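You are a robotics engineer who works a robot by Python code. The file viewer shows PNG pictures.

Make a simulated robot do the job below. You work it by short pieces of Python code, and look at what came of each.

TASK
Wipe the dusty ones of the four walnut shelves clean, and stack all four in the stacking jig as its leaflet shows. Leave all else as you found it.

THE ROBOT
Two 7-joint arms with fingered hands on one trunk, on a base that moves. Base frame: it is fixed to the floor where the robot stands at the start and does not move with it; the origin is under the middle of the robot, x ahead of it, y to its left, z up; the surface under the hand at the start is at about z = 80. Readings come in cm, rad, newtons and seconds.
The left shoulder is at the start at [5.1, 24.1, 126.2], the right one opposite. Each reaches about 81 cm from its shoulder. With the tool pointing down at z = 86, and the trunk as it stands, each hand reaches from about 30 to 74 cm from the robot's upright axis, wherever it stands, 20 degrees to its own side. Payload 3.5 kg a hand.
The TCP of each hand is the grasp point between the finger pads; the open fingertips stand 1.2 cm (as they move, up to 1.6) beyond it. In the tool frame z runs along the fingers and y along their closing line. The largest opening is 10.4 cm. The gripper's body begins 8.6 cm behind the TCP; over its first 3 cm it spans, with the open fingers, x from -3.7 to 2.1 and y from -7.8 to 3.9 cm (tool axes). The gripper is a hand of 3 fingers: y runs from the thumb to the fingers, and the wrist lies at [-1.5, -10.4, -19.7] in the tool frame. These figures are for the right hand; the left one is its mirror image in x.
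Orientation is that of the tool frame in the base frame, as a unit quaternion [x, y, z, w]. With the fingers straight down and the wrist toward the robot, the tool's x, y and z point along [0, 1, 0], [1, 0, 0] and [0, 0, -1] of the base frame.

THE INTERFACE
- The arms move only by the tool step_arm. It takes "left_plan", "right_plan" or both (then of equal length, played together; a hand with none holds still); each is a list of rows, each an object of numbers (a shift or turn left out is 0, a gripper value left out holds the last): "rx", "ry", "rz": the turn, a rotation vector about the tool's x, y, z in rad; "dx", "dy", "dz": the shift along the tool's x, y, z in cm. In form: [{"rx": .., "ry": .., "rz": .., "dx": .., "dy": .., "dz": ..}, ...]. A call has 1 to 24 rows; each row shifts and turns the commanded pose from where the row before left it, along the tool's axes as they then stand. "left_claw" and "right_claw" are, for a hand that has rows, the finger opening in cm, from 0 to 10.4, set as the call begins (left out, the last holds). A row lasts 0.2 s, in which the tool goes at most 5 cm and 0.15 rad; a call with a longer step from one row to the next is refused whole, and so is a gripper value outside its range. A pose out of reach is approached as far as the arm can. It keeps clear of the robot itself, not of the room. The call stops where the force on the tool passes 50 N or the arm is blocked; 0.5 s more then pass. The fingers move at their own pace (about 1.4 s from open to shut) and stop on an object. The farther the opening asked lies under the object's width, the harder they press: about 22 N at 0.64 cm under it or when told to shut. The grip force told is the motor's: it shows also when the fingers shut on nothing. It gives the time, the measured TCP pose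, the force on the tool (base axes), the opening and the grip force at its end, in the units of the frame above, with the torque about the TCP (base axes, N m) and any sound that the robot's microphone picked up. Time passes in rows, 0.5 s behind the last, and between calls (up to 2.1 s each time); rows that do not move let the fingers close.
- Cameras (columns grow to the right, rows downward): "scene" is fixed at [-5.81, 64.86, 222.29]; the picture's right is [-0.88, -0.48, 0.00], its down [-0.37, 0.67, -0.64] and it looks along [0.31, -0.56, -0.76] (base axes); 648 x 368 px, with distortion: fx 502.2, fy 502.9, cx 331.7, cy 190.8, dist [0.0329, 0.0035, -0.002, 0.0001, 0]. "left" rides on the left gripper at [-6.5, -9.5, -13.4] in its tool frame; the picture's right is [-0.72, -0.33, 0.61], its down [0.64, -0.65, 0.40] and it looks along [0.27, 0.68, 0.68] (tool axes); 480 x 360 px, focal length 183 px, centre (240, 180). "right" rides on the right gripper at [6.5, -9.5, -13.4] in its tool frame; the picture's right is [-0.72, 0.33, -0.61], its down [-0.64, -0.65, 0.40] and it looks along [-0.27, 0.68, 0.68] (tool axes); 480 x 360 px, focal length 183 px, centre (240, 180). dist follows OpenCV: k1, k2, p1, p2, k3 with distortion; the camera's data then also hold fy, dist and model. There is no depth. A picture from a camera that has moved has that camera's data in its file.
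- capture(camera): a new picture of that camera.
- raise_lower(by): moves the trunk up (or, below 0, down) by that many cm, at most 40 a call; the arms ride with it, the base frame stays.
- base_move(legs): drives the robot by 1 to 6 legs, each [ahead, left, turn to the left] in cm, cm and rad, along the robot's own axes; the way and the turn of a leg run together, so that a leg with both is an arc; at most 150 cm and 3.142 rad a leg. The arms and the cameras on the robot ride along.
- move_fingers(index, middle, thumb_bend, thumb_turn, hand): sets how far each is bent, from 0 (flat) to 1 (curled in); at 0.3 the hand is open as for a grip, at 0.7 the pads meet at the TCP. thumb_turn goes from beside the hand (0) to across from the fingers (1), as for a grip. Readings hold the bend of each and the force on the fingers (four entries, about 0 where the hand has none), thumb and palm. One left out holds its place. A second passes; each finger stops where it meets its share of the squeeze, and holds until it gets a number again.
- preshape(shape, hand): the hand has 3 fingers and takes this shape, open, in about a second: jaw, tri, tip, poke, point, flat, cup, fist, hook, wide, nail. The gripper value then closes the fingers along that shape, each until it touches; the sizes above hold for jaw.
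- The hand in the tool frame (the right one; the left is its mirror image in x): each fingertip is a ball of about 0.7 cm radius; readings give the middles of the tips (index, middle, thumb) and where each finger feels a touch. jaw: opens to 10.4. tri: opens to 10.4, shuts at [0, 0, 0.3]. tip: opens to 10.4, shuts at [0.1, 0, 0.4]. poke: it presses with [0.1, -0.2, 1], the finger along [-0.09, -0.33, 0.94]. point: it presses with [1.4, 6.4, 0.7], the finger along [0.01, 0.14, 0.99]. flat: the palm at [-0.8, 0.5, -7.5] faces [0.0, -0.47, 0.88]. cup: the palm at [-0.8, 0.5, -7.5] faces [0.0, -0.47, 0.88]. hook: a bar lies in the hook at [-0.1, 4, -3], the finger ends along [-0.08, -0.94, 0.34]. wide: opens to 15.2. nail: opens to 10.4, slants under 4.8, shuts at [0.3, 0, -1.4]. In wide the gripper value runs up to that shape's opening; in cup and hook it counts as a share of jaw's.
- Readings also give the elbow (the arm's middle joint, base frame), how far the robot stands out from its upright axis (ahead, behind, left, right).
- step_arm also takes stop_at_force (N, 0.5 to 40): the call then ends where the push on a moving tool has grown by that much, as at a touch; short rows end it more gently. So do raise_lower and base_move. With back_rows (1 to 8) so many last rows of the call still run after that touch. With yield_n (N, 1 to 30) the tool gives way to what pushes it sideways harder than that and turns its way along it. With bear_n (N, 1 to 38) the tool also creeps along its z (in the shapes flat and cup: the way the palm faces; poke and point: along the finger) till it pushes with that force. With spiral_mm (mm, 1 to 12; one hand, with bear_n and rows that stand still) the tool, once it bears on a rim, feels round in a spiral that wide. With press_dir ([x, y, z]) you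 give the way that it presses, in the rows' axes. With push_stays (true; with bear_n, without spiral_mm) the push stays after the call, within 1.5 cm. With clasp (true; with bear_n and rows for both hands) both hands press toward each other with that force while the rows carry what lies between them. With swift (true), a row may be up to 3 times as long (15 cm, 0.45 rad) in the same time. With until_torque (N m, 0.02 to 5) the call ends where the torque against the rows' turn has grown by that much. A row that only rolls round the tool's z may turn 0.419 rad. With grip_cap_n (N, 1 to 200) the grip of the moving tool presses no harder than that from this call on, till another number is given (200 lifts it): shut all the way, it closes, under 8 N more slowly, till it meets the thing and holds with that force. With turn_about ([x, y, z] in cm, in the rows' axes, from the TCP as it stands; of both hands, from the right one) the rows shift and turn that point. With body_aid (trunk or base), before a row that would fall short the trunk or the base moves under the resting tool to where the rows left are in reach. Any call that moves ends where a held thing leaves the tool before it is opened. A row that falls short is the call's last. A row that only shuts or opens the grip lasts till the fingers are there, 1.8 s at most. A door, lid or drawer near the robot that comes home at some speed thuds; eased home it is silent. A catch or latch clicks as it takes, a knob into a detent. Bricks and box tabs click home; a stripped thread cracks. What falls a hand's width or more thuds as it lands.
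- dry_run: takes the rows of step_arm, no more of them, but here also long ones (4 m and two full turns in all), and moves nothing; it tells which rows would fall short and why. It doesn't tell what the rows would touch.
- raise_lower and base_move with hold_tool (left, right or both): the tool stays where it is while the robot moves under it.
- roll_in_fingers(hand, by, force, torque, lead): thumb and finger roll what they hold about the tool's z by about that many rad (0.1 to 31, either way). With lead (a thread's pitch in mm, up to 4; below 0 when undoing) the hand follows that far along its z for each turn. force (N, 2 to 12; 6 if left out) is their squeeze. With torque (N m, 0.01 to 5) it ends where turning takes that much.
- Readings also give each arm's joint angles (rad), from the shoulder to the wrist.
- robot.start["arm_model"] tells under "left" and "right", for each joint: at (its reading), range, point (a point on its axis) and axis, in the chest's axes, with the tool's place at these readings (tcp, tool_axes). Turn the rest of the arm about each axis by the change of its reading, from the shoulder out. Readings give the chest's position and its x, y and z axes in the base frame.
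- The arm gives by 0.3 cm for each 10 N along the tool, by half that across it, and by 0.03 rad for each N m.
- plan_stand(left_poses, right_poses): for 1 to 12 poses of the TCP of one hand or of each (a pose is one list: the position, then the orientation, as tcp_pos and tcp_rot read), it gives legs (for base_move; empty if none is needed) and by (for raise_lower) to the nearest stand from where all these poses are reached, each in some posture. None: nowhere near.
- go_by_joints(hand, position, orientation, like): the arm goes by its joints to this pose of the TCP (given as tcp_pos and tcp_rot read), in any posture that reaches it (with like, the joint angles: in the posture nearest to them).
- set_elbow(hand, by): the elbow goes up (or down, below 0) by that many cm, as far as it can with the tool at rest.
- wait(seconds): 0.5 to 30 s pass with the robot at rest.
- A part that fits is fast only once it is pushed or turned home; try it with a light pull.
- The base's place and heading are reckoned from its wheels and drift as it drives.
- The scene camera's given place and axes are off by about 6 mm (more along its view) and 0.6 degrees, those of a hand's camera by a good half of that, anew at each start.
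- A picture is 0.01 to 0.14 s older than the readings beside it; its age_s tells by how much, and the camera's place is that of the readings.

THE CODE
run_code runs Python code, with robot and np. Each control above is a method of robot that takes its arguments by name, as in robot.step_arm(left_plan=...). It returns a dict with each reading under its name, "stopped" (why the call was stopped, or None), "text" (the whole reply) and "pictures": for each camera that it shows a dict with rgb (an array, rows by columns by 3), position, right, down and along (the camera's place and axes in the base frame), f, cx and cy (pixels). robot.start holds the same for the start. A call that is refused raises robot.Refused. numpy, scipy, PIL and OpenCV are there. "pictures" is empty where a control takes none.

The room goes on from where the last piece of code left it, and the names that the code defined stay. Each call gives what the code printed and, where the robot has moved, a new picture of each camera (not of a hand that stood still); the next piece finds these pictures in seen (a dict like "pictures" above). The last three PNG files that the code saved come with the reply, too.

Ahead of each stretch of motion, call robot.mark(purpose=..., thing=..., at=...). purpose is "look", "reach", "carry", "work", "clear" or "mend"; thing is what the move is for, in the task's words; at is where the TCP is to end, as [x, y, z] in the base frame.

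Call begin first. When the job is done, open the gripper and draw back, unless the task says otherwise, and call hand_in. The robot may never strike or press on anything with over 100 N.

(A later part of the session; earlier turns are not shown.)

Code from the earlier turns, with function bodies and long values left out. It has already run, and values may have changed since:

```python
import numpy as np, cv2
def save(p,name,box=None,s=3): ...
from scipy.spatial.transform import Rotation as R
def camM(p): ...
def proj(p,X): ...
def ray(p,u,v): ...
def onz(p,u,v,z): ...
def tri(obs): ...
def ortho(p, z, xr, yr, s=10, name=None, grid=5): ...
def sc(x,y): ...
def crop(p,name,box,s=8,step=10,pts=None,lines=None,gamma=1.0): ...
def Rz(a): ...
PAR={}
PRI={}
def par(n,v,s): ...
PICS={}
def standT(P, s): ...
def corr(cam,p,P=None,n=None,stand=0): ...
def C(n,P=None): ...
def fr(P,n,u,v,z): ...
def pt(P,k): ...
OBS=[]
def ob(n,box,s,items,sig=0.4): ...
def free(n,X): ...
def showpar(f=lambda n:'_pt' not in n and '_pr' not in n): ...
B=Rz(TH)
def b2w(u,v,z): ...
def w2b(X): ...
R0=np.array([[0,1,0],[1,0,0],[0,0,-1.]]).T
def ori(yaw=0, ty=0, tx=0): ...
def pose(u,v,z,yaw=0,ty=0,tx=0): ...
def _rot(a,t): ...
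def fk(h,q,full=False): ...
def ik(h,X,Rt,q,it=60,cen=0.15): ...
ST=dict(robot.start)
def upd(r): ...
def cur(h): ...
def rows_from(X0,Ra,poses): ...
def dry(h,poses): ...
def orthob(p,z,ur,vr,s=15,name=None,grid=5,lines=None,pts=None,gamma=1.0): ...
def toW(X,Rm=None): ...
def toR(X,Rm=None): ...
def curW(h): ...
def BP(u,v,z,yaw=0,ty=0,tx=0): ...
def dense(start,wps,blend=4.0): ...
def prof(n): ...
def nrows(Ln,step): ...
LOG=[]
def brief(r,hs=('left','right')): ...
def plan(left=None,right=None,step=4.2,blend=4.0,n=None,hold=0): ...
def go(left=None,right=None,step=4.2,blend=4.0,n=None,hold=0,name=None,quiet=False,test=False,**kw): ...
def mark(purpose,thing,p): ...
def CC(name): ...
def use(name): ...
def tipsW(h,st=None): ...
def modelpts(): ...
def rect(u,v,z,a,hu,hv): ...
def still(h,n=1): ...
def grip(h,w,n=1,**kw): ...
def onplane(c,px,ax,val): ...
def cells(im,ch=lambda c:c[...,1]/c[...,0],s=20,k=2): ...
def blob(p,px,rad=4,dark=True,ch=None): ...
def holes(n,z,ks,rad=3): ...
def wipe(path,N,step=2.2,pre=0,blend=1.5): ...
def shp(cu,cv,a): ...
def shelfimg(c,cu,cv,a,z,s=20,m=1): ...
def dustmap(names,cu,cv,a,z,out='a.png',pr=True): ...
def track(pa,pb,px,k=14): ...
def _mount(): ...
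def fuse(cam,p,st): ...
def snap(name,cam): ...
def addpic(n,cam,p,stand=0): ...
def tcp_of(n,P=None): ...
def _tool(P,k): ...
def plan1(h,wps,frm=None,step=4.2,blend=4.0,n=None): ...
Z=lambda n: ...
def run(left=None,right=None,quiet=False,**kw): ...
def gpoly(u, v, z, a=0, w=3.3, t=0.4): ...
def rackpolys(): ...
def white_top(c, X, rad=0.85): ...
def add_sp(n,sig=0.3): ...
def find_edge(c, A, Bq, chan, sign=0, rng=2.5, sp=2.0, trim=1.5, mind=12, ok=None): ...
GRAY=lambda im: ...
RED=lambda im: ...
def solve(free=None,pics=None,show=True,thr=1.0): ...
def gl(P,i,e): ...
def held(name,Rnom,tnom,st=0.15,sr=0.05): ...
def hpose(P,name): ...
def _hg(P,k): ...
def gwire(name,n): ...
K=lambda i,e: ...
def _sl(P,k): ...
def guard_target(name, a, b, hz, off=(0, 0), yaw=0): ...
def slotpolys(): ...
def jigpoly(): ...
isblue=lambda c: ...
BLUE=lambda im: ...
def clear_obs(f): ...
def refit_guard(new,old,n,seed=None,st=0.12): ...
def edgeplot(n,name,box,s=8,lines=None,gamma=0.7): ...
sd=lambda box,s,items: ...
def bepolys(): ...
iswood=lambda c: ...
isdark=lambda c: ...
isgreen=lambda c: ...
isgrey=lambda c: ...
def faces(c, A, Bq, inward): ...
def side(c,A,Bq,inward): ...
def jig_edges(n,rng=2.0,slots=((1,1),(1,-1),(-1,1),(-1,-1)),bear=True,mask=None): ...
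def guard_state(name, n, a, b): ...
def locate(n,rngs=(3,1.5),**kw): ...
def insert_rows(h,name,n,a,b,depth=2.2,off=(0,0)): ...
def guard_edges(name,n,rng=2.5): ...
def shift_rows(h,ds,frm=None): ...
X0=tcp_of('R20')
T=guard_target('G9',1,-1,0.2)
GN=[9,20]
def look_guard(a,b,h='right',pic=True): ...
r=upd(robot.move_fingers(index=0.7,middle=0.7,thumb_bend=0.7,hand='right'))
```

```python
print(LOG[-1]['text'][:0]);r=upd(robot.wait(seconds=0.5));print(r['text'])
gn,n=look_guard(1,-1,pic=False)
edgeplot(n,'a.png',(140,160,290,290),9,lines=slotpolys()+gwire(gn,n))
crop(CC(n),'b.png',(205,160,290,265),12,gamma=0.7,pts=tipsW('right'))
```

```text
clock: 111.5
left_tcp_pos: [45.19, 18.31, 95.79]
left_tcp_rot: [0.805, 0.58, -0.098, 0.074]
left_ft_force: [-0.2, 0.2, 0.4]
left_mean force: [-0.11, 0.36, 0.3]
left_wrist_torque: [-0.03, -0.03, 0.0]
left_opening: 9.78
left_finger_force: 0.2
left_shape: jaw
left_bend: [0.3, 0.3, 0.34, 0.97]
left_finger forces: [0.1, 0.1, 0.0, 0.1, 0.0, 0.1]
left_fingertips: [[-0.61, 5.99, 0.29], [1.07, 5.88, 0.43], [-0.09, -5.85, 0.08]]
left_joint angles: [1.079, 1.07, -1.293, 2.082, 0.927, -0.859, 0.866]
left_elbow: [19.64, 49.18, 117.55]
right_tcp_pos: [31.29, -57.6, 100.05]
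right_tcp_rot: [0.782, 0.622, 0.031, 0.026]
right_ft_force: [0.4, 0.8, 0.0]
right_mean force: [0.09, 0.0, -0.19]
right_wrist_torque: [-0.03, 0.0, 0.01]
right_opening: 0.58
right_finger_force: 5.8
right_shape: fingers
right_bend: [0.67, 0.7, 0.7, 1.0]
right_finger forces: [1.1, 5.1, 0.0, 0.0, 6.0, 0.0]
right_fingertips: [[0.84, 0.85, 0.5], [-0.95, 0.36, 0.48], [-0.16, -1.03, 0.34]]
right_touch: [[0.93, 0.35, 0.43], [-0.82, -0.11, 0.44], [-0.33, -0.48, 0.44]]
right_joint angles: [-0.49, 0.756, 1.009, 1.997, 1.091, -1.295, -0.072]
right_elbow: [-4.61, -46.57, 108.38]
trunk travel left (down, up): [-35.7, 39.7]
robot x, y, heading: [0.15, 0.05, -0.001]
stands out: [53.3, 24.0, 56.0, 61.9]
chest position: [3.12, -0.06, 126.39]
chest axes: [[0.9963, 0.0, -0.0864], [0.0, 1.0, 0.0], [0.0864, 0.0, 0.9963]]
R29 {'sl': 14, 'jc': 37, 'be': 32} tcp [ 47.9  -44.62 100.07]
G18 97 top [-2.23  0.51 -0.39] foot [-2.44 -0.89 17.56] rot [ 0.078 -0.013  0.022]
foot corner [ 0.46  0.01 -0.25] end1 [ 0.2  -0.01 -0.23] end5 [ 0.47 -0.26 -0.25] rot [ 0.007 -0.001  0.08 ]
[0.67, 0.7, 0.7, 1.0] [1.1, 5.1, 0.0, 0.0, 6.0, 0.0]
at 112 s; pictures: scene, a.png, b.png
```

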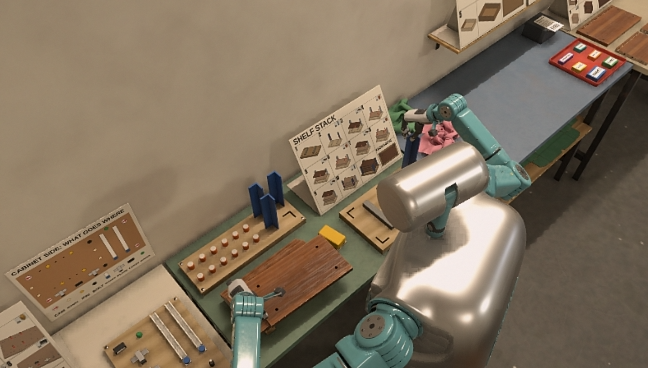

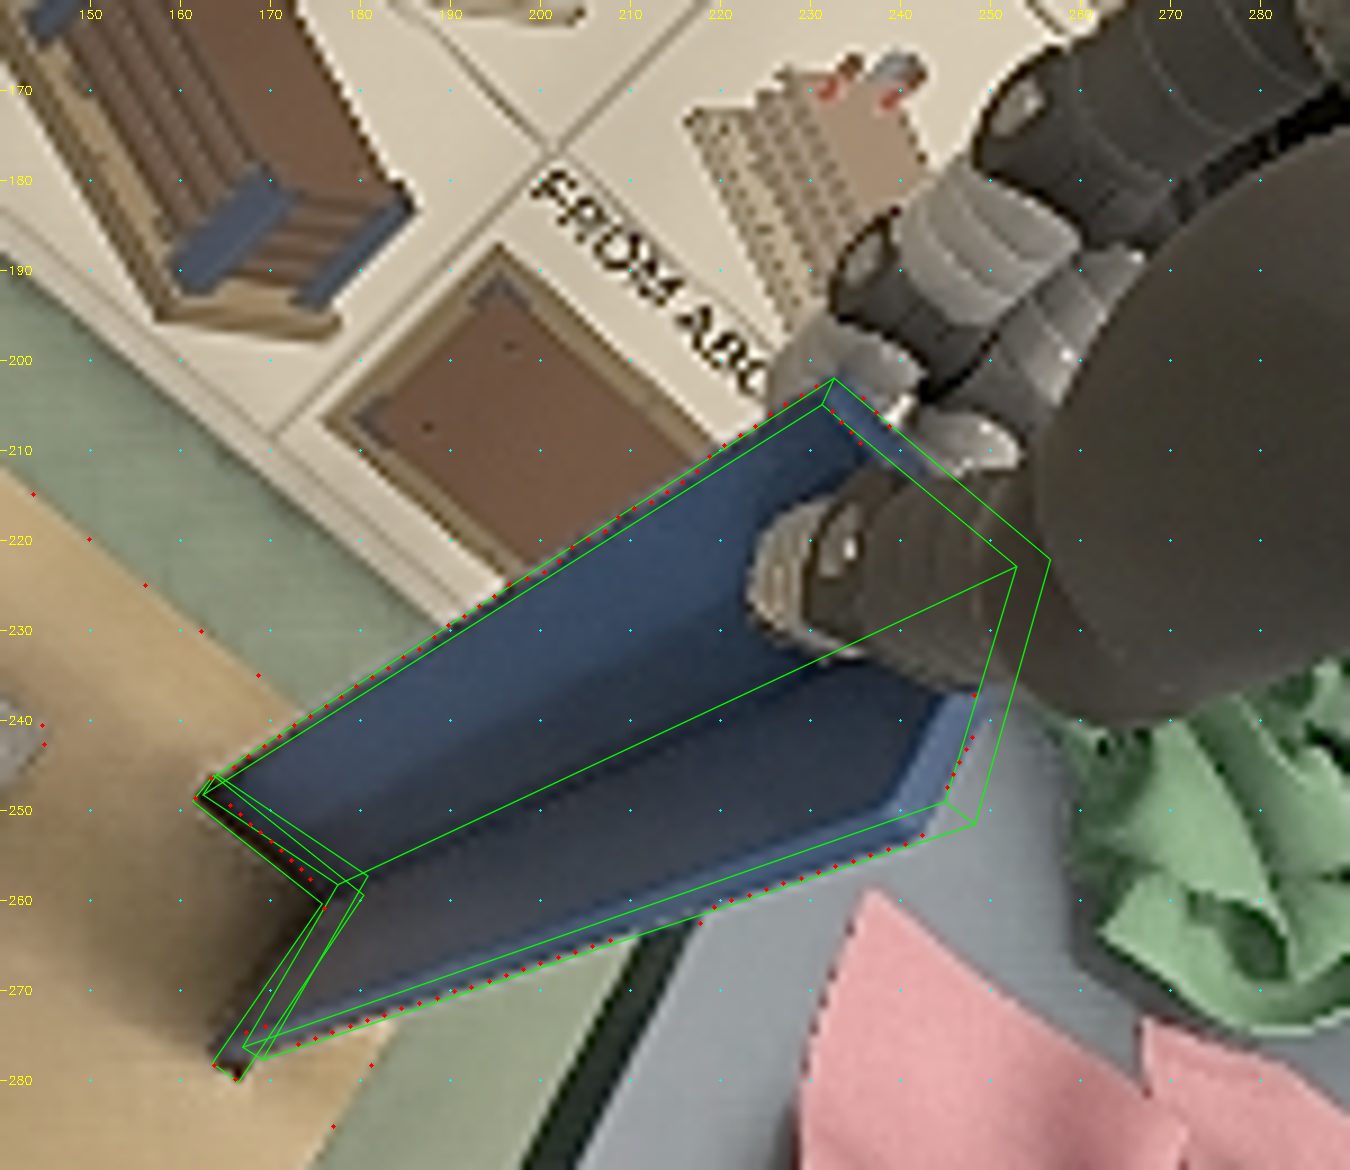

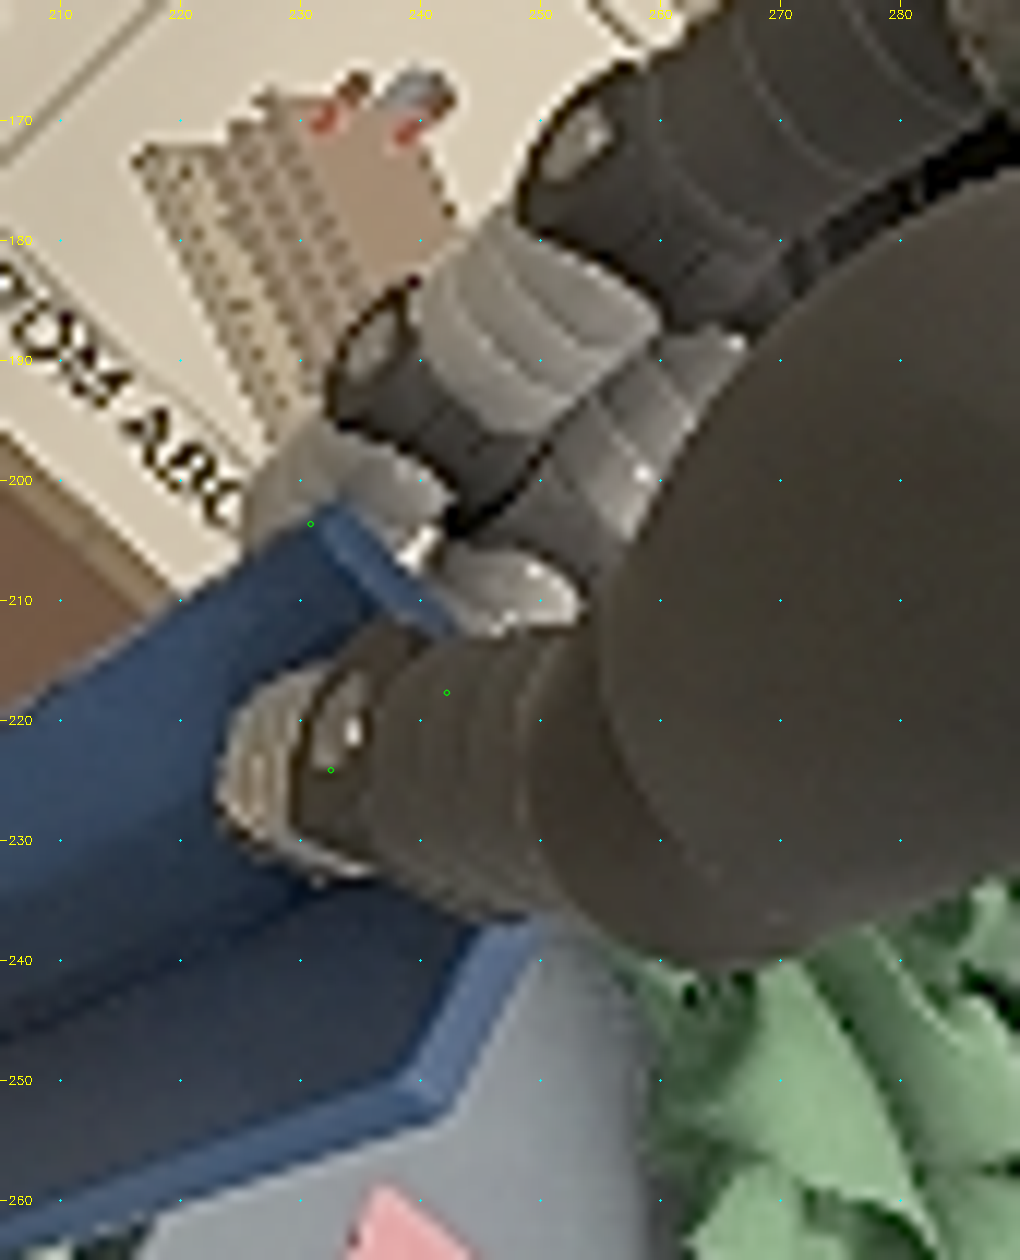

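```python
def refit_guard(new,old,n,seed=None,st=0.15,sz=0.06,quiet=False):
    t,Q=hpose(PAR,old)
    if n not in PICS: use(n)
    clear_obs(lambda o:o[0]==n and o[1][0]=='hg')
    held(new,Q,t,st,0.06 if not seed else 0.3); PRI[f'{new}_t2']=(t[2],sz)
    if seed:
        for (i,e),px in seed: OBS.append((n,('hg',new,n,i,e),np.array(px,float),0.5))
        solve(new+'_',[n],show=False)
    for rng in(2.5,1.5):
        k=guard_edges(new,n,rng);solve(new+'_',[n],show=False)
    t,Q=hpose(PAR,new)
    if not quiet: print(new,k,'top',t.round(2),'foot',(t+Q@gl(PAR,0,1)).round(2),'rot',R.from_matrix(Q@R0).as_rotvec().round(3))
    return k
refit_guard(gn,'G14',n,sd((205,160),12,[((1,0),(337,500)),((2,0),(318,535)),((4,0),(402,1073)),((5,0),(448,1110))])+sd((140,160),9,[((5,1),(228,1062)),((2,1),(205,795))]),sz=0.15)
guard_state(gn,n,1,-1)
edgeplot(n,'a.png',(140,160,290,290),9,lines=slotpolys()+gwire(gn,n))
```

```text
G18 113 top [-2.03 -0.15 -0.72] foot [-2.56 -1.31 17.24] rot [ 0.062 -0.035  0.183]
foot corner [ 0.04 -0.16  0.04] end1 [ 0.31 -0.18  0.01] end5 [ 0.05  0.1  -0.02] rot [-0.008 -0.016 -0.082]
at 112 s; pictures: a.png
```

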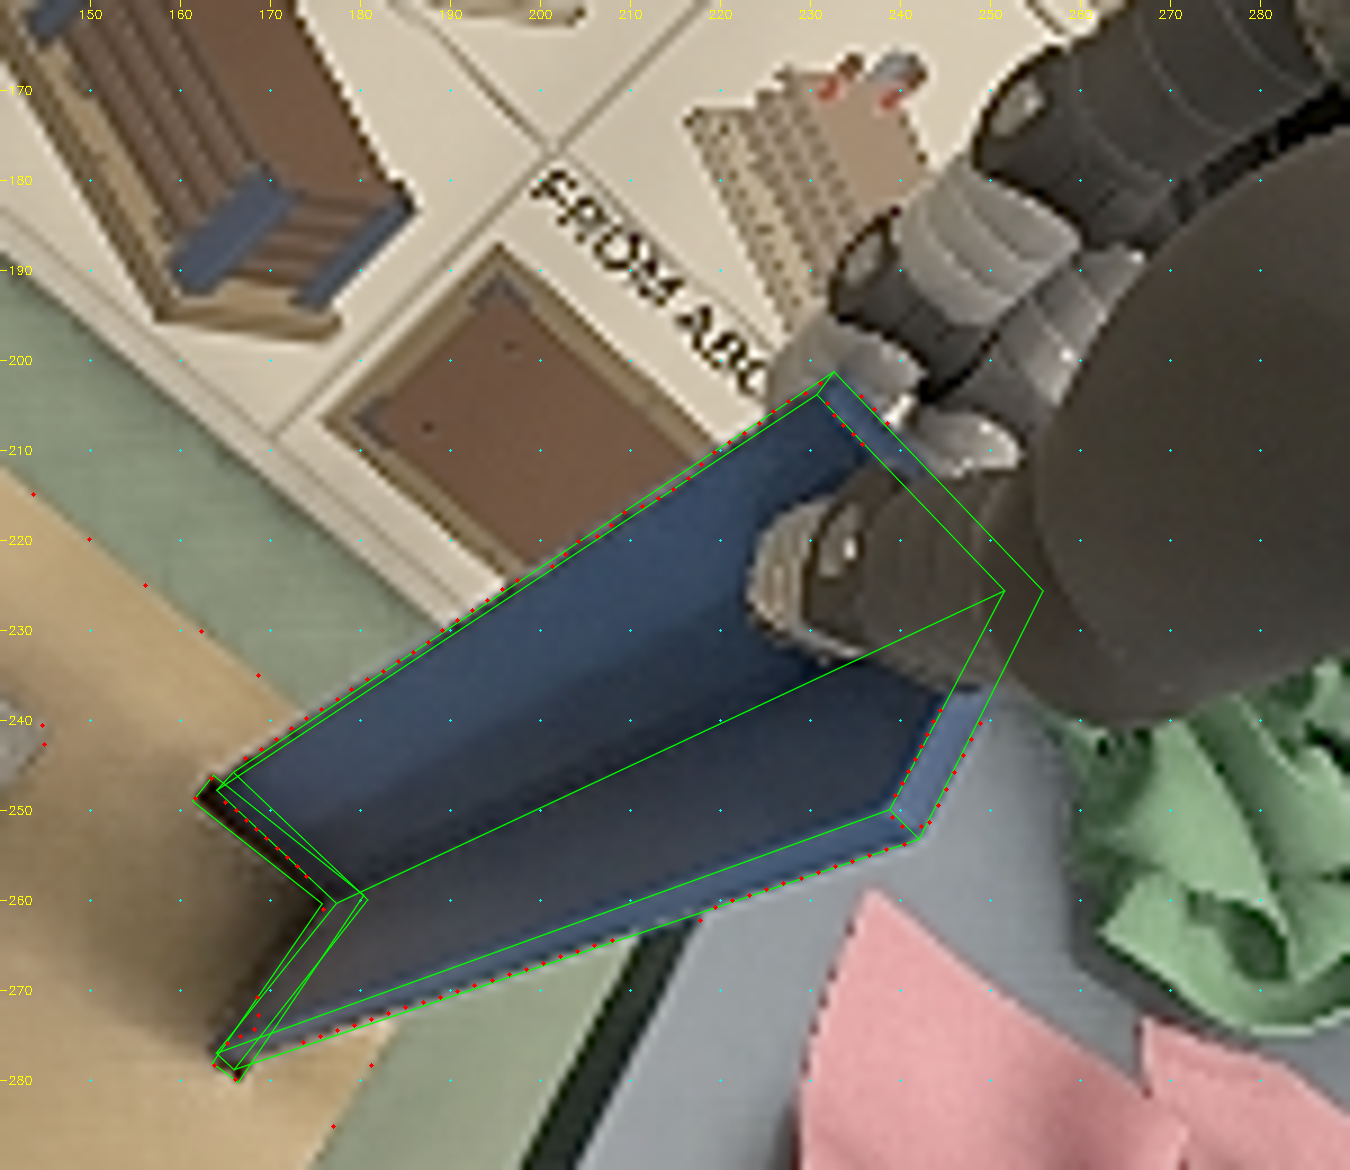

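```python
def align(a,b,hz,h='right',lift=0.0,nr=2):
    gname=f'G{GN[0]}';n=h[0].upper()+str(GN[1]);X0=tcp_of(n);T=guard_target(gname,a,b,hz)
    X1=(X0[0]+[0,0,lift],X0[1])
    rows=(rows_from(*toR(*X0),[toR(*X1)]) if lift else [])+plan1(h,[T],frm=X1,n=nr)+Z(1)
    run(**{h:rows},quiet=True);return look_guard(a,b,h)
gn,n=align(1,-1,0.17,lift=0.2)
```

```text
R30 {'sl': 30, 'jc': 38, 'be': 47} tcp [ 47.96 -44.66 100.26]
G19 103 top [-2.06 -0.2  -0.68] foot [-2.35 -1.12 17.3 ] rot [ 0.049 -0.021  0.194]
foot corner [0.13 0.28 0.16] end1 [0.14 0.27 0.23] end5 [0.13 0.29 0.13] rot [ 0.02  -0.009 -0.003]
[0.67, 0.7, 0.7, 1.0] [1.1, 4.8, 0.0, 0.1, 5.9, 0.0]
at 116 s; pictures: scene, right, a.png
```

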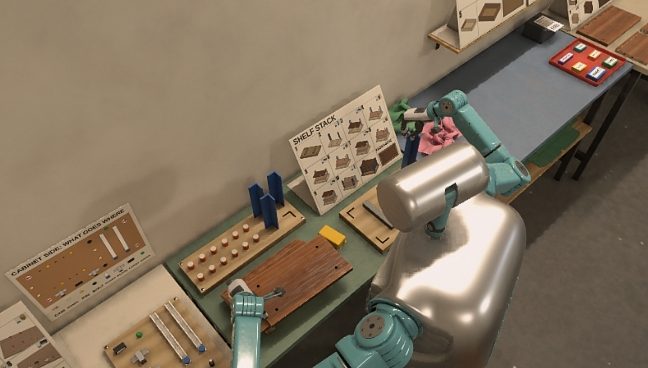

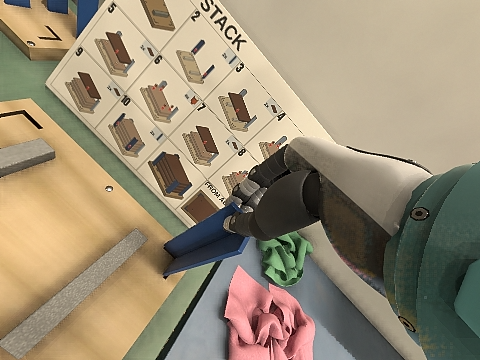

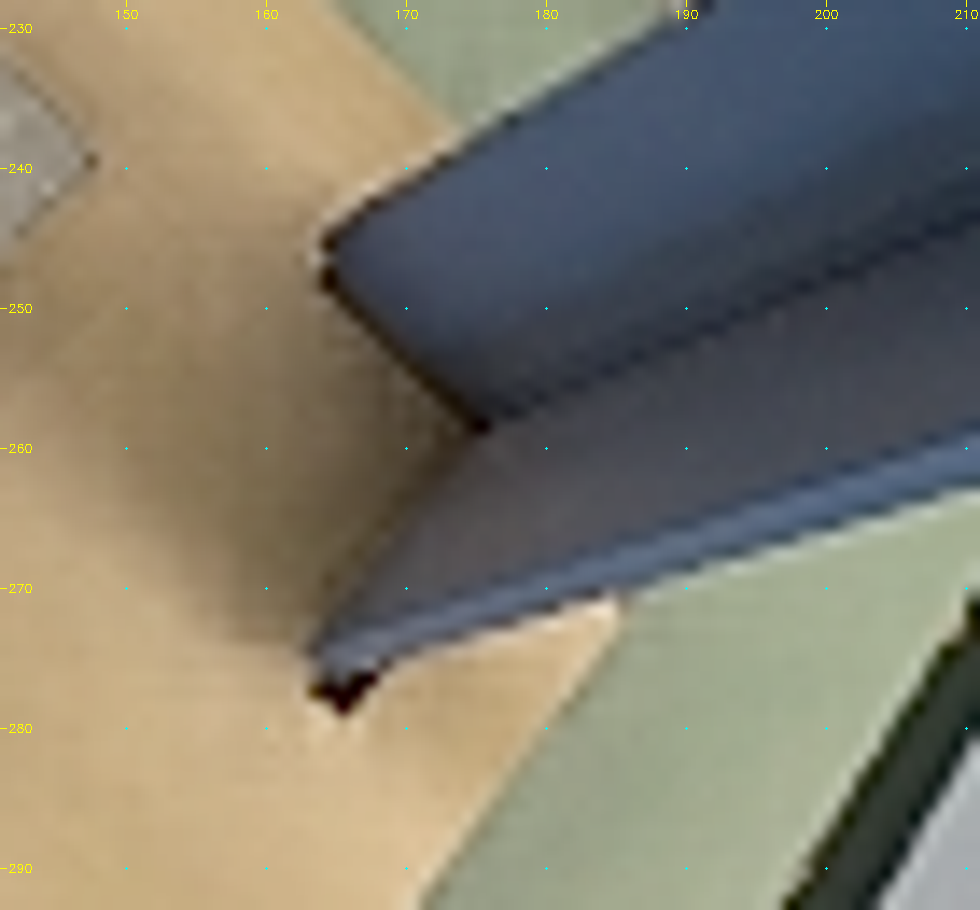

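```python
gn,n=align(1,-1,0.12)
```

```text
R31 {'sl': 30, 'jc': 39, 'be': 51} tcp [ 47.98 -44.64 100.22]
G20 104 top [-2.1  -0.2  -0.64] foot [-2.24 -1.1  17.34] rot [ 0.049 -0.013  0.197]
foot corner [-0.08 -0.05  0.13] end1 [-0.06 -0.05  0.14] end5 [-0.08 -0.02  0.14] rot [ 0.002  0.005 -0.007]
[0.67, 0.7, 0.7, 1.0] [1.0, 4.8, 0.0, 0.0, 5.9, 0.1]
at 119 s; pictures: scene, a.png
```

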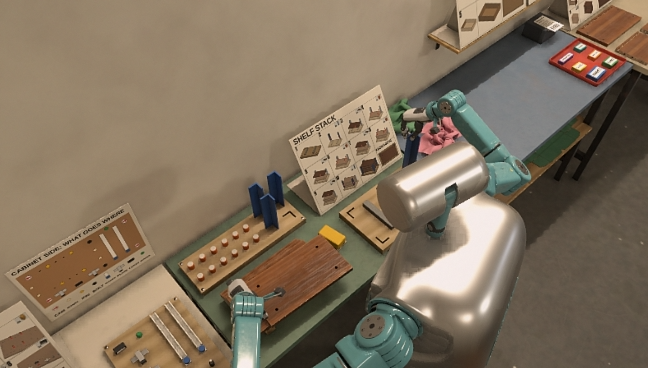

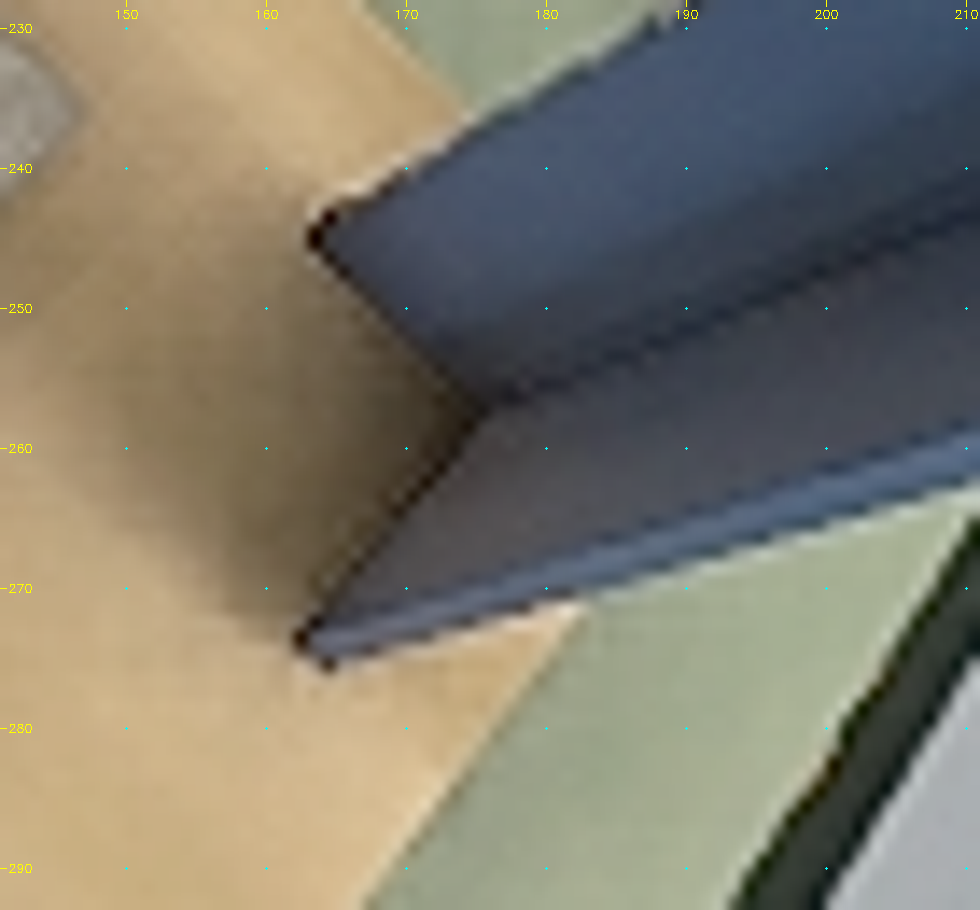

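```python
mark('work','corner guard',guard_target(gn,1,-1,-2))
r=run(right=shift_rows('right',[(0.085,0.03,0),(0,0,0),(0,0,-0.08),(0,0,-0.08),(0,0,-0.1),(0,0,-0.12),(0,0,-0.15)]),stop_at_force=2)
gn,n=look_guard(1,-1)
```

```text
STOPPED: stopped in row 7 (right hand): the force on the tool changed by as much as was asked; the commanded pose now lies on the row's line, as far along as the tool got
right uvz [ 48.04 -44.52 100.04] yaw 0.185 F [-0.4  0.3 -0.1] T [0.0, 0.01, 0.01] open 0.58 gf 5.8 elbow [ 11. -46. 109.] q [-0.49  0.8   1.    1.95  1.16 -1.31 -0.16]
  > right joints allow a turn about the tool's z of: [1.396, -2.967]
  > stopped in row 7 (right hand): the force on the tool changed by as much as was asked; the commanded pose now lies on the row's line, as far along as the tool got
R32 {'sl': 30, 'jc': 39, 'be': 46} tcp [ 48.05 -44.49 100.05]
G21 104 top [-2.11 -0.19 -0.65] foot [-2.26 -1.17 17.32] rot [ 0.053 -0.014  0.203]
foot corner [-0.05  0.08 -0.02] end1 [-0.01  0.08 -0.02] end5 [-0.05  0.12  0.  ] rot [ 0.001  0.008 -0.013]
[0.67, 0.7, 0.7, 1.0] [1.2, 5.1, 0.0, 0.1, 6.1, 0.1]
at 122 s; pictures: scene, a.png
```

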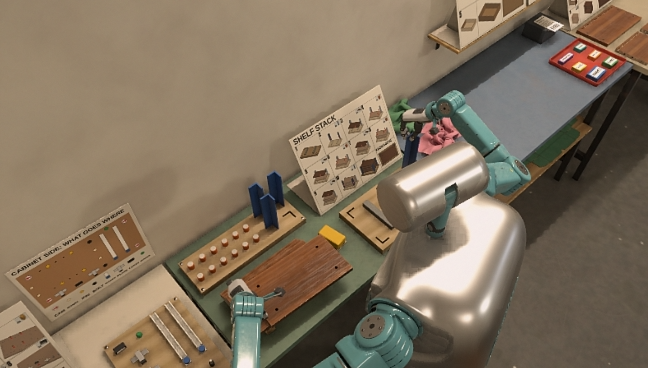

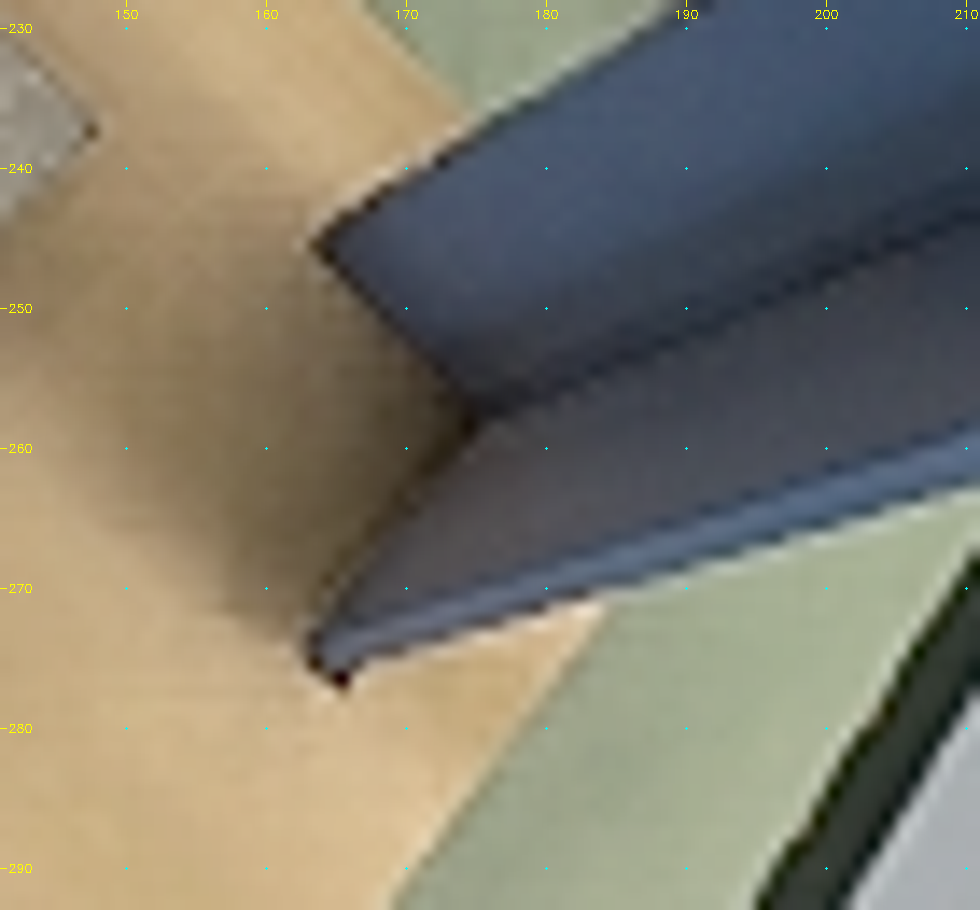

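```python
r=run(right=shift_rows('right',[(0.04,-0.13,0),(0,0,0),(0,0,0),(0,0,-0.06),(0,-0.02,-0.06),(0,-0.02,-0.08),(0,0,-0.1),(0,0,-0.15)]),stop_at_force=2)
gn,n=look_guard(1,-1)
```

```text
STOPPED: stopped in row 6 (right hand): the force on the tool changed by as much as was asked; the commanded pose now lies on the row's line, as far along as the tool got
right uvz [ 48.05 -44.58  99.96] yaw 0.185 F [-0.3  0.4  1.7] T [-0.01, 0.01, -0.01] open 0.58 gf 6.0 elbow [ 11. -46. 109.] q [-0.49  0.8   1.    1.94  1.16 -1.31 -0.16]
  > right joints allow a turn about the tool's z of: [2.094, -2.967]
  > stopped in row 6 (right hand): the force on the tool changed by as much as was asked; the commanded pose now lies on the row's line, as far along as the tool got
R33 {'sl': 30, 'jc': 39, 'be': 47} tcp [ 48.08 -44.62 100.05]
G22 101 top [-2.12 -0.2  -0.66] foot [-2.15 -1.17 17.31] rot [ 0.054 -0.008  0.206]
foot corner [-0.05  0.05 -0.02] end1 [0.   0.05 0.01] end5 [-0.05  0.1   0.01] rot [ 0.007  0.009 -0.016]
[0.67, 0.7, 0.7, 1.0] [1.1, 5.3, 0.1, 0.0, 6.3, 0.1]
at 126 s; pictures: scene, a.png
```

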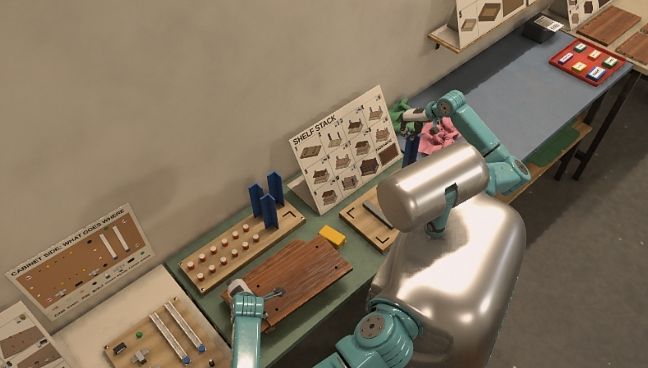

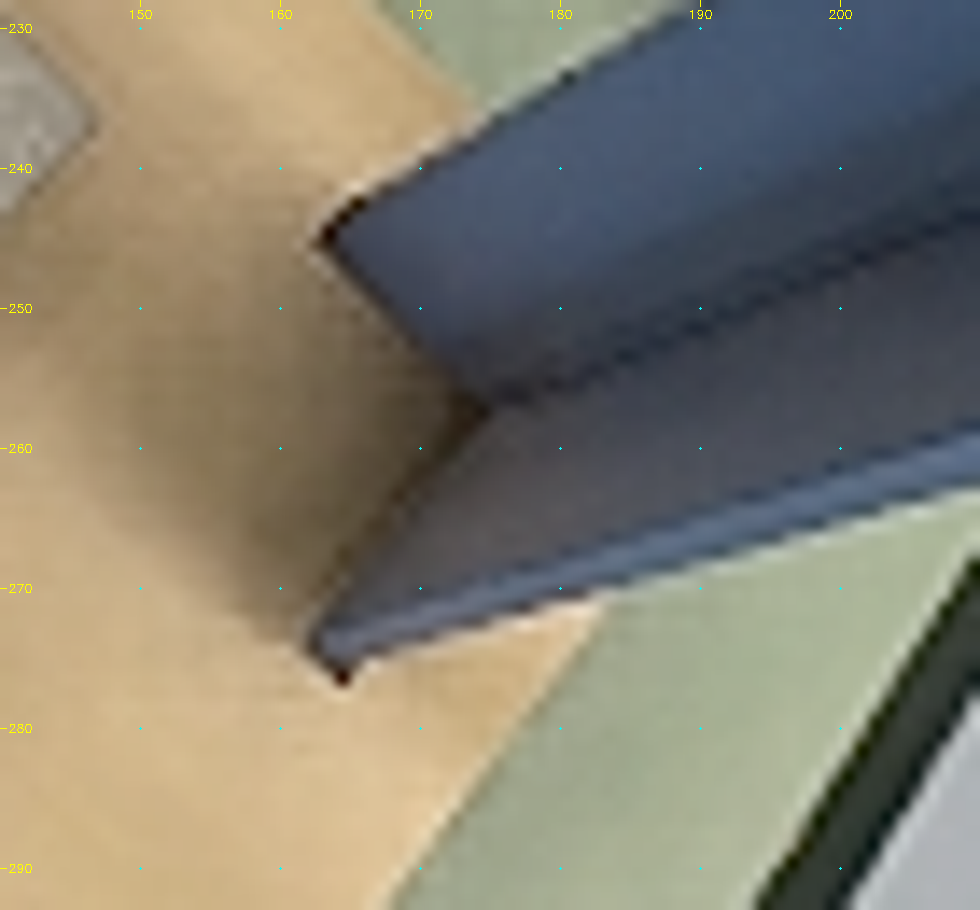

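```python
X0=tcp_of(n);Q=Rz(0.016);piv=pt(PAR,('hg',gn,n,3,1))
X1=(X0[0]+[0,0,0.13],X0[1]);X2=(piv+Q@(X1[0]-piv)+B@[0.04,0,0],Q@X0[1])
run(right=rows_from(*X0,[X1,X2,X2]),quiet=True)
gn,n=look_guard(1,-1)
```

```text
R34 {'sl': 34, 'jc': 40, 'be': 48} tcp [ 48.02 -44.58 100.17]
G23 102 top [-2.1  -0.21 -0.66] foot [-2.19 -1.15 17.32] rot [ 0.052 -0.011  0.204]
foot corner [-0.05  0.07  0.09] end1 [-0.06  0.07  0.11] end5 [-0.05  0.06  0.11] rot [0.006 0.007 0.004]
[0.67, 0.7, 0.7, 1.0] [1.1, 5.0, 0.1, 0.0, 6.2, 0.0]
at 129 s; pictures: scene, a.png
```

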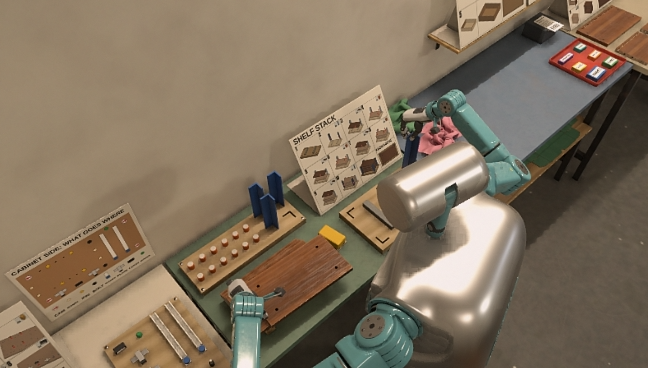

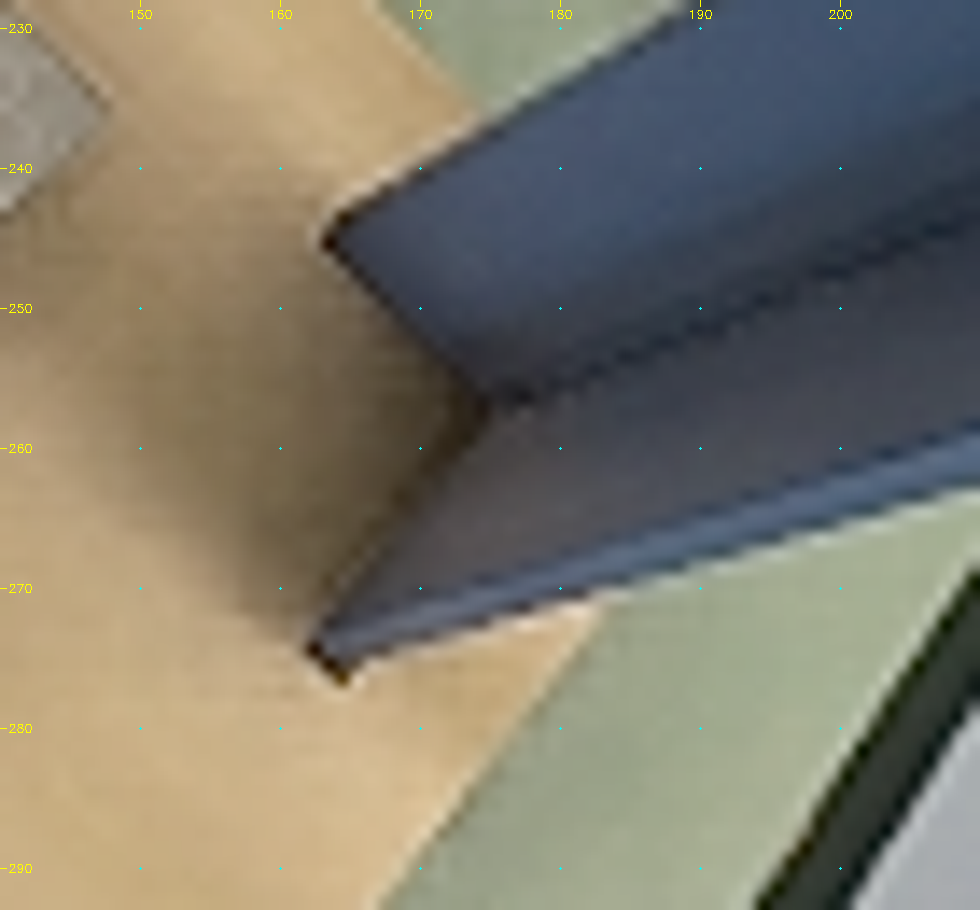

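```python
run(right=shift_rows('right',[(0.07,-0.1,-0.02),(0,0,0)]),quiet=True)
gn,n=look_guard(1,-1)
```

```text
R35 {'sl': 32, 'jc': 40, 'be': 49} tcp [ 48.12 -44.68 100.12]
G24 101 top [-2.1  -0.2  -0.63] foot [-2.2  -1.18 17.34] rot [ 0.053 -0.011  0.201]
foot corner [ 0.02 -0.02  0.02] end1 [ 0.   -0.02  0.04] end5 [ 0.02 -0.05  0.05] rot [0.005 0.009 0.007]
[0.67, 0.7, 0.7, 1.0] [1.1, 4.9, 0.1, 0.0, 6.1, 0.1]
at 132 s; pictures: scene, a.png
```

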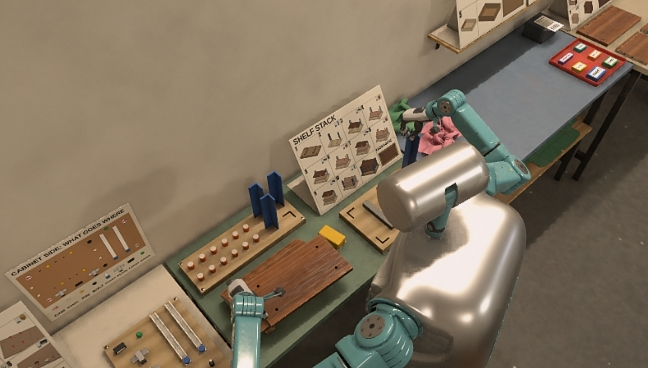

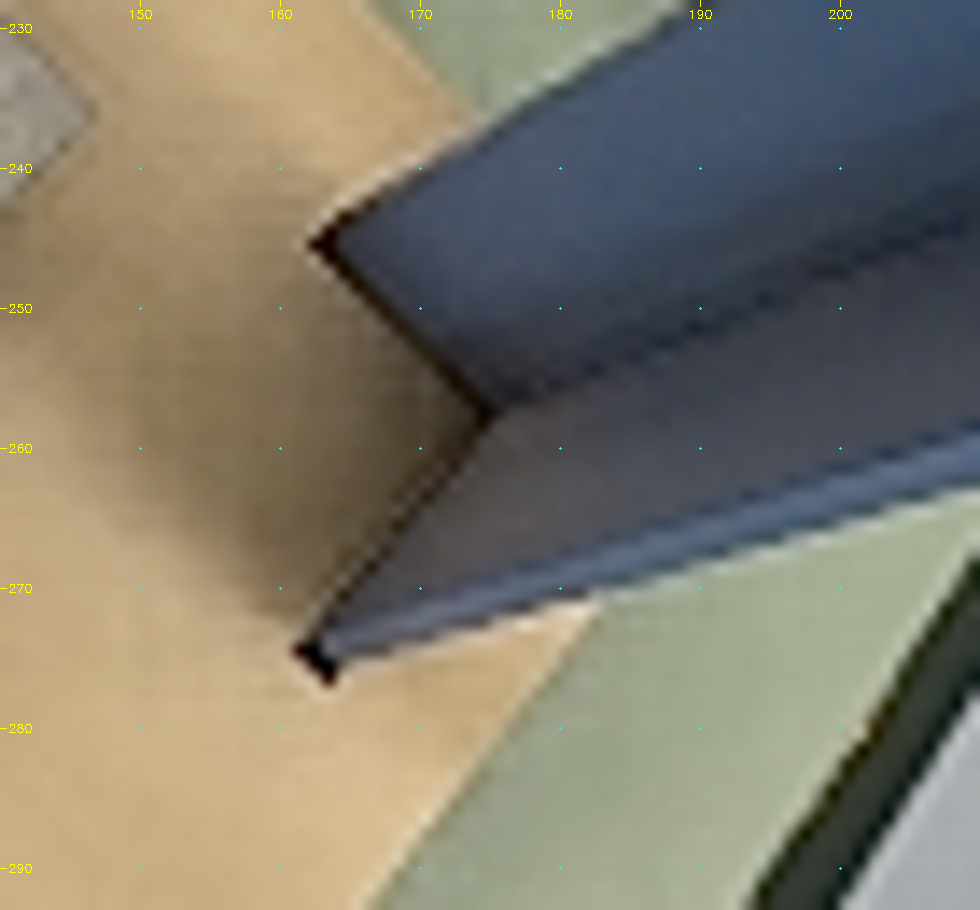

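```python
DESC=[(0,0,-z) for z in(0.08,0.1,0.15,0.25,0.35,0.4,0.35,0.2,0.15,0.1)]
r=run(right=shift_rows('right',DESC),stop_at_force=2.5)
gn,n=look_guard(1,-1)
```

```text
right uvz [ 48.24 -44.76  97.99] yaw 0.203 F [ 0.9 -0.5  0.1] T [-0.01, -0.02, -0.01] open 0.59 gf 6.3 elbow [ 11. -46. 108.] q [-0.48  0.78  0.96  1.91  1.15 -1.27 -0.21]
  > right joints allow a turn about the tool's z of: [1.571, -2.967]
R36 {'sl': 31, 'jc': 39, 'be': 46} tcp [ 48.15 -44.69  98.03]
G25 89 top [-2.14 -0.21 -0.63] foot [-2.16 -1.16 17.35] rot [ 0.052 -0.007  0.212]
foot corner [ 0.06 -0.01 -2.08] end1 [ 0.07 -0.01 -2.05] end5 [ 0.06  0.   -2.05] rot [ 0.009  0.008 -0.004]
[0.67, 0.7, 0.7, 1.0] [1.0, 4.9, 0.0, 0.1, 6.1, 0.0]
at 137 s; pictures: scene, right, a.png
```

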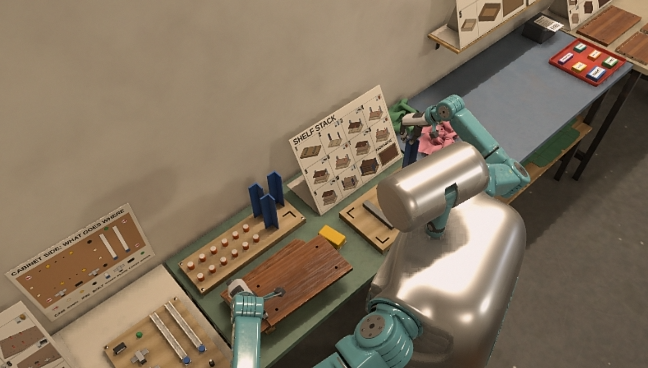

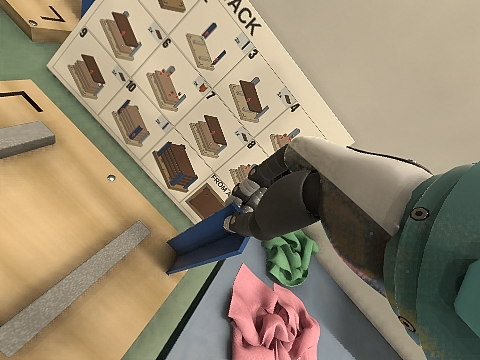

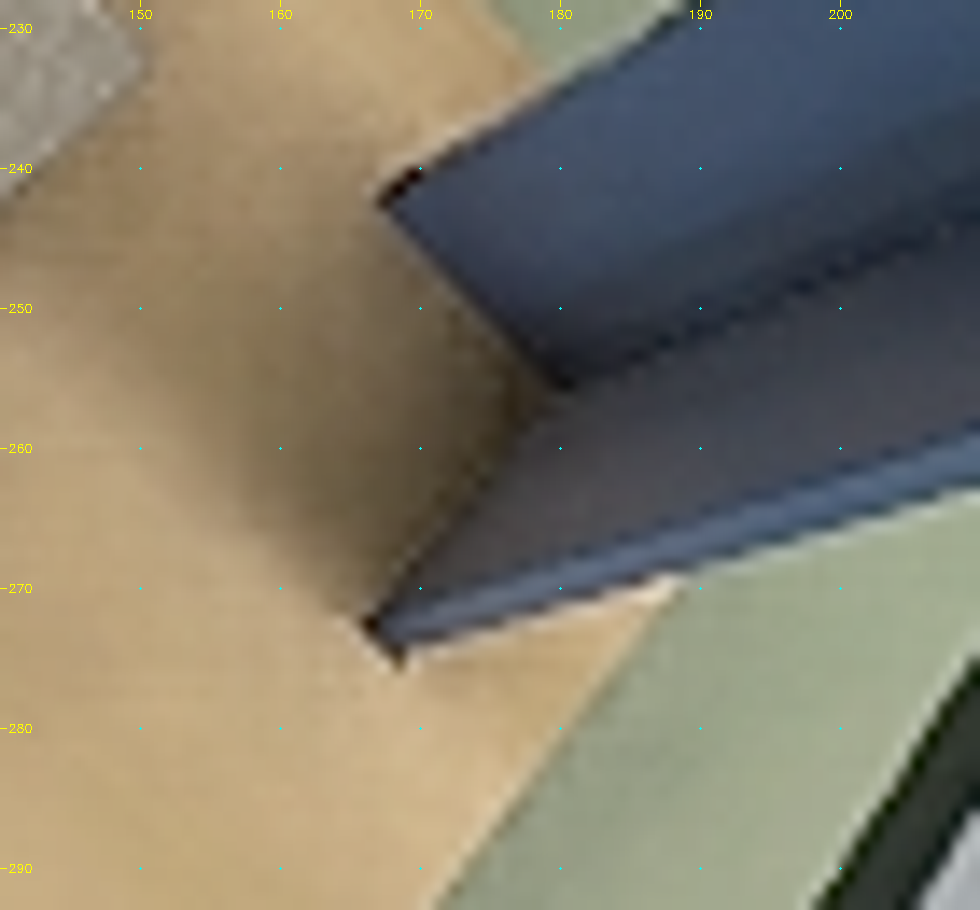

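```python
r=run(right=shift_rows('right',[(0,0,-0.12)]*5),stop_at_force=2.5)
mark('clear','corner guard',curW('right')[0]+[0,0,5])
grip('right',2.0)
print(ST['right_shape'])
snap('R37','right')
```

```text
STOPPED: stopped in row 4 (right hand): the force on the tool changed by as much as was asked; the commanded pose now lies on the row's line, as far along as the tool got
right uvz [ 48.27 -44.61  97.88] yaw 0.203 F [-0.2  0.6  0. ] T [0.0, -0.01, -0.02] open 0.59 gf 5.8 elbow [ 11. -46. 109.] q [-0.48  0.78  0.95  1.91  1.15 -1.26 -0.21]
  > right joints allow a turn about the tool's z of: [1.571, -2.967]
  > stopped in row 4 (right hand): the force on the tool changed by as much as was asked; the commanded pose now lies on the row's line, as far along as the tool got
right uvz [ 48.29 -44.62  97.86] yaw 0.203 F [-0.4 -0.6  0.3] T [0.01, -0.01, -0.01] open 1.96 gf 0.0 elbow [ 11. -46. 109.] q [-0.48  0.78  0.95  1.91  1.15 -1.26 -0.21]
  > right joints allow a turn about the tool's z of: [1.571, -2.967]
  tips [[0.5, 1.72, 0.38], [-1.13, 1.78, 0.36], [0.0, -1.78, 0.27]] ff [0.0, 0.0, 0.0, 0.0, 0.1, 0.1]
jaw
at 143 s; pictures: scene, right
```

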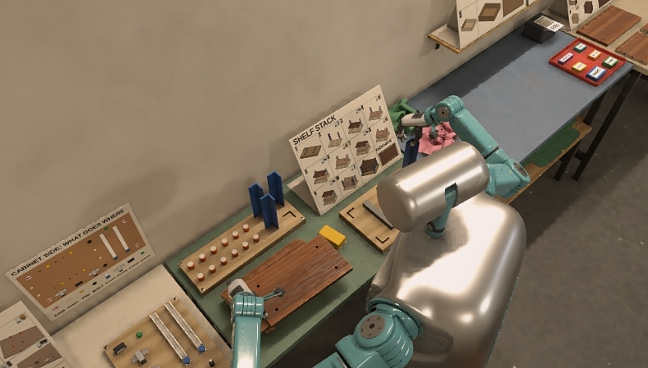

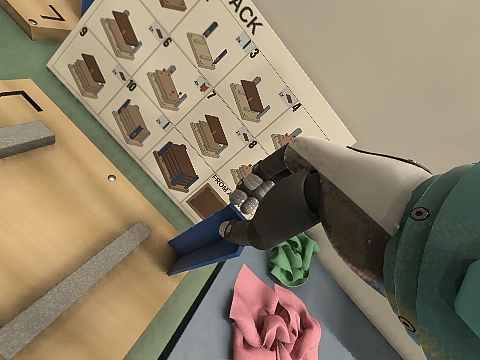

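```python
g=w2b(pt(PAR,('g',0,0,0,0,1)));print(g)
X,Rm=curW('right')
wp=[(X+[0,0,5],Rm),BP(54,-15,104,0.1),BP(g[0]-0.2,g[1]+1.9,102.8,0),BP(g[0]-0.2,g[1]+1.9,101,0)]
T=guard_target('G25',1,1,0.5);print(w2b(T[0]))
print(dry('right',wp+[BP(g[0]-0.2,g[1]+1.9,97.5,0),BP(g[0]-0.2,g[1]+1.9,104,0),BP(55,3,105,0.4),BP(50,-8,104.5,1.2),(T[0]+[0,0,3],T[1]),T,guard_target('G25',1,1,-2.2)]))
mark('reach','corner guard',BP(g[0]-0.2,g[1]+1.9,97.6))
run(right=plan1('right',wp,blend=2.5))
snap('R38','right');use('R38');add_sp('R38');solve('R38_p',['R38'])
crop(CC('R38'),'a.png',(130,130,330,330),6,pts=modelpts()+tipsW('right'),lines=rackpolys())
```

```text
[62.3787297   5.92821274 98.48773649]
[ 46.12983332 -15.62859613 100.5882514 ]
every row is in reach
right fingertips at the last pose, as now bent (base frame): [[38.3, -27.8, 97.6], [40.0, -28.0, 97.6], [38.5, -31.4, 97.5]]
right uvz [ 62.45   7.49 101.07] yaw -0.001 F [-0.5  0.2 -0.2] T [0.02, 0.01, -0.03] open 1.95 gf 0.1 elbow [ 38. -17. 112.] q [ 1.09  0.22 -0.83  1.4   0.27 -1.65  1.  ]
  > right joints allow a turn about the tool's z of: [1.047, -1.745]
R38 [(0, 2, np.float64(1.08)), (0, 3, np.float64(1.06)), (0, 4, np.float64(1.07)), (0, 5, np.float64(1.1)), (1, 1, np.float64(1.06)), (1, 2, np.float64(1.07)), (1, 3, np.float64(1.08)), (1, 4, np.float64(1.05)), (1, 5, np.float64(1.04))]
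rms 0.038 9
at 150 s; pictures: scene, right, a.png
```

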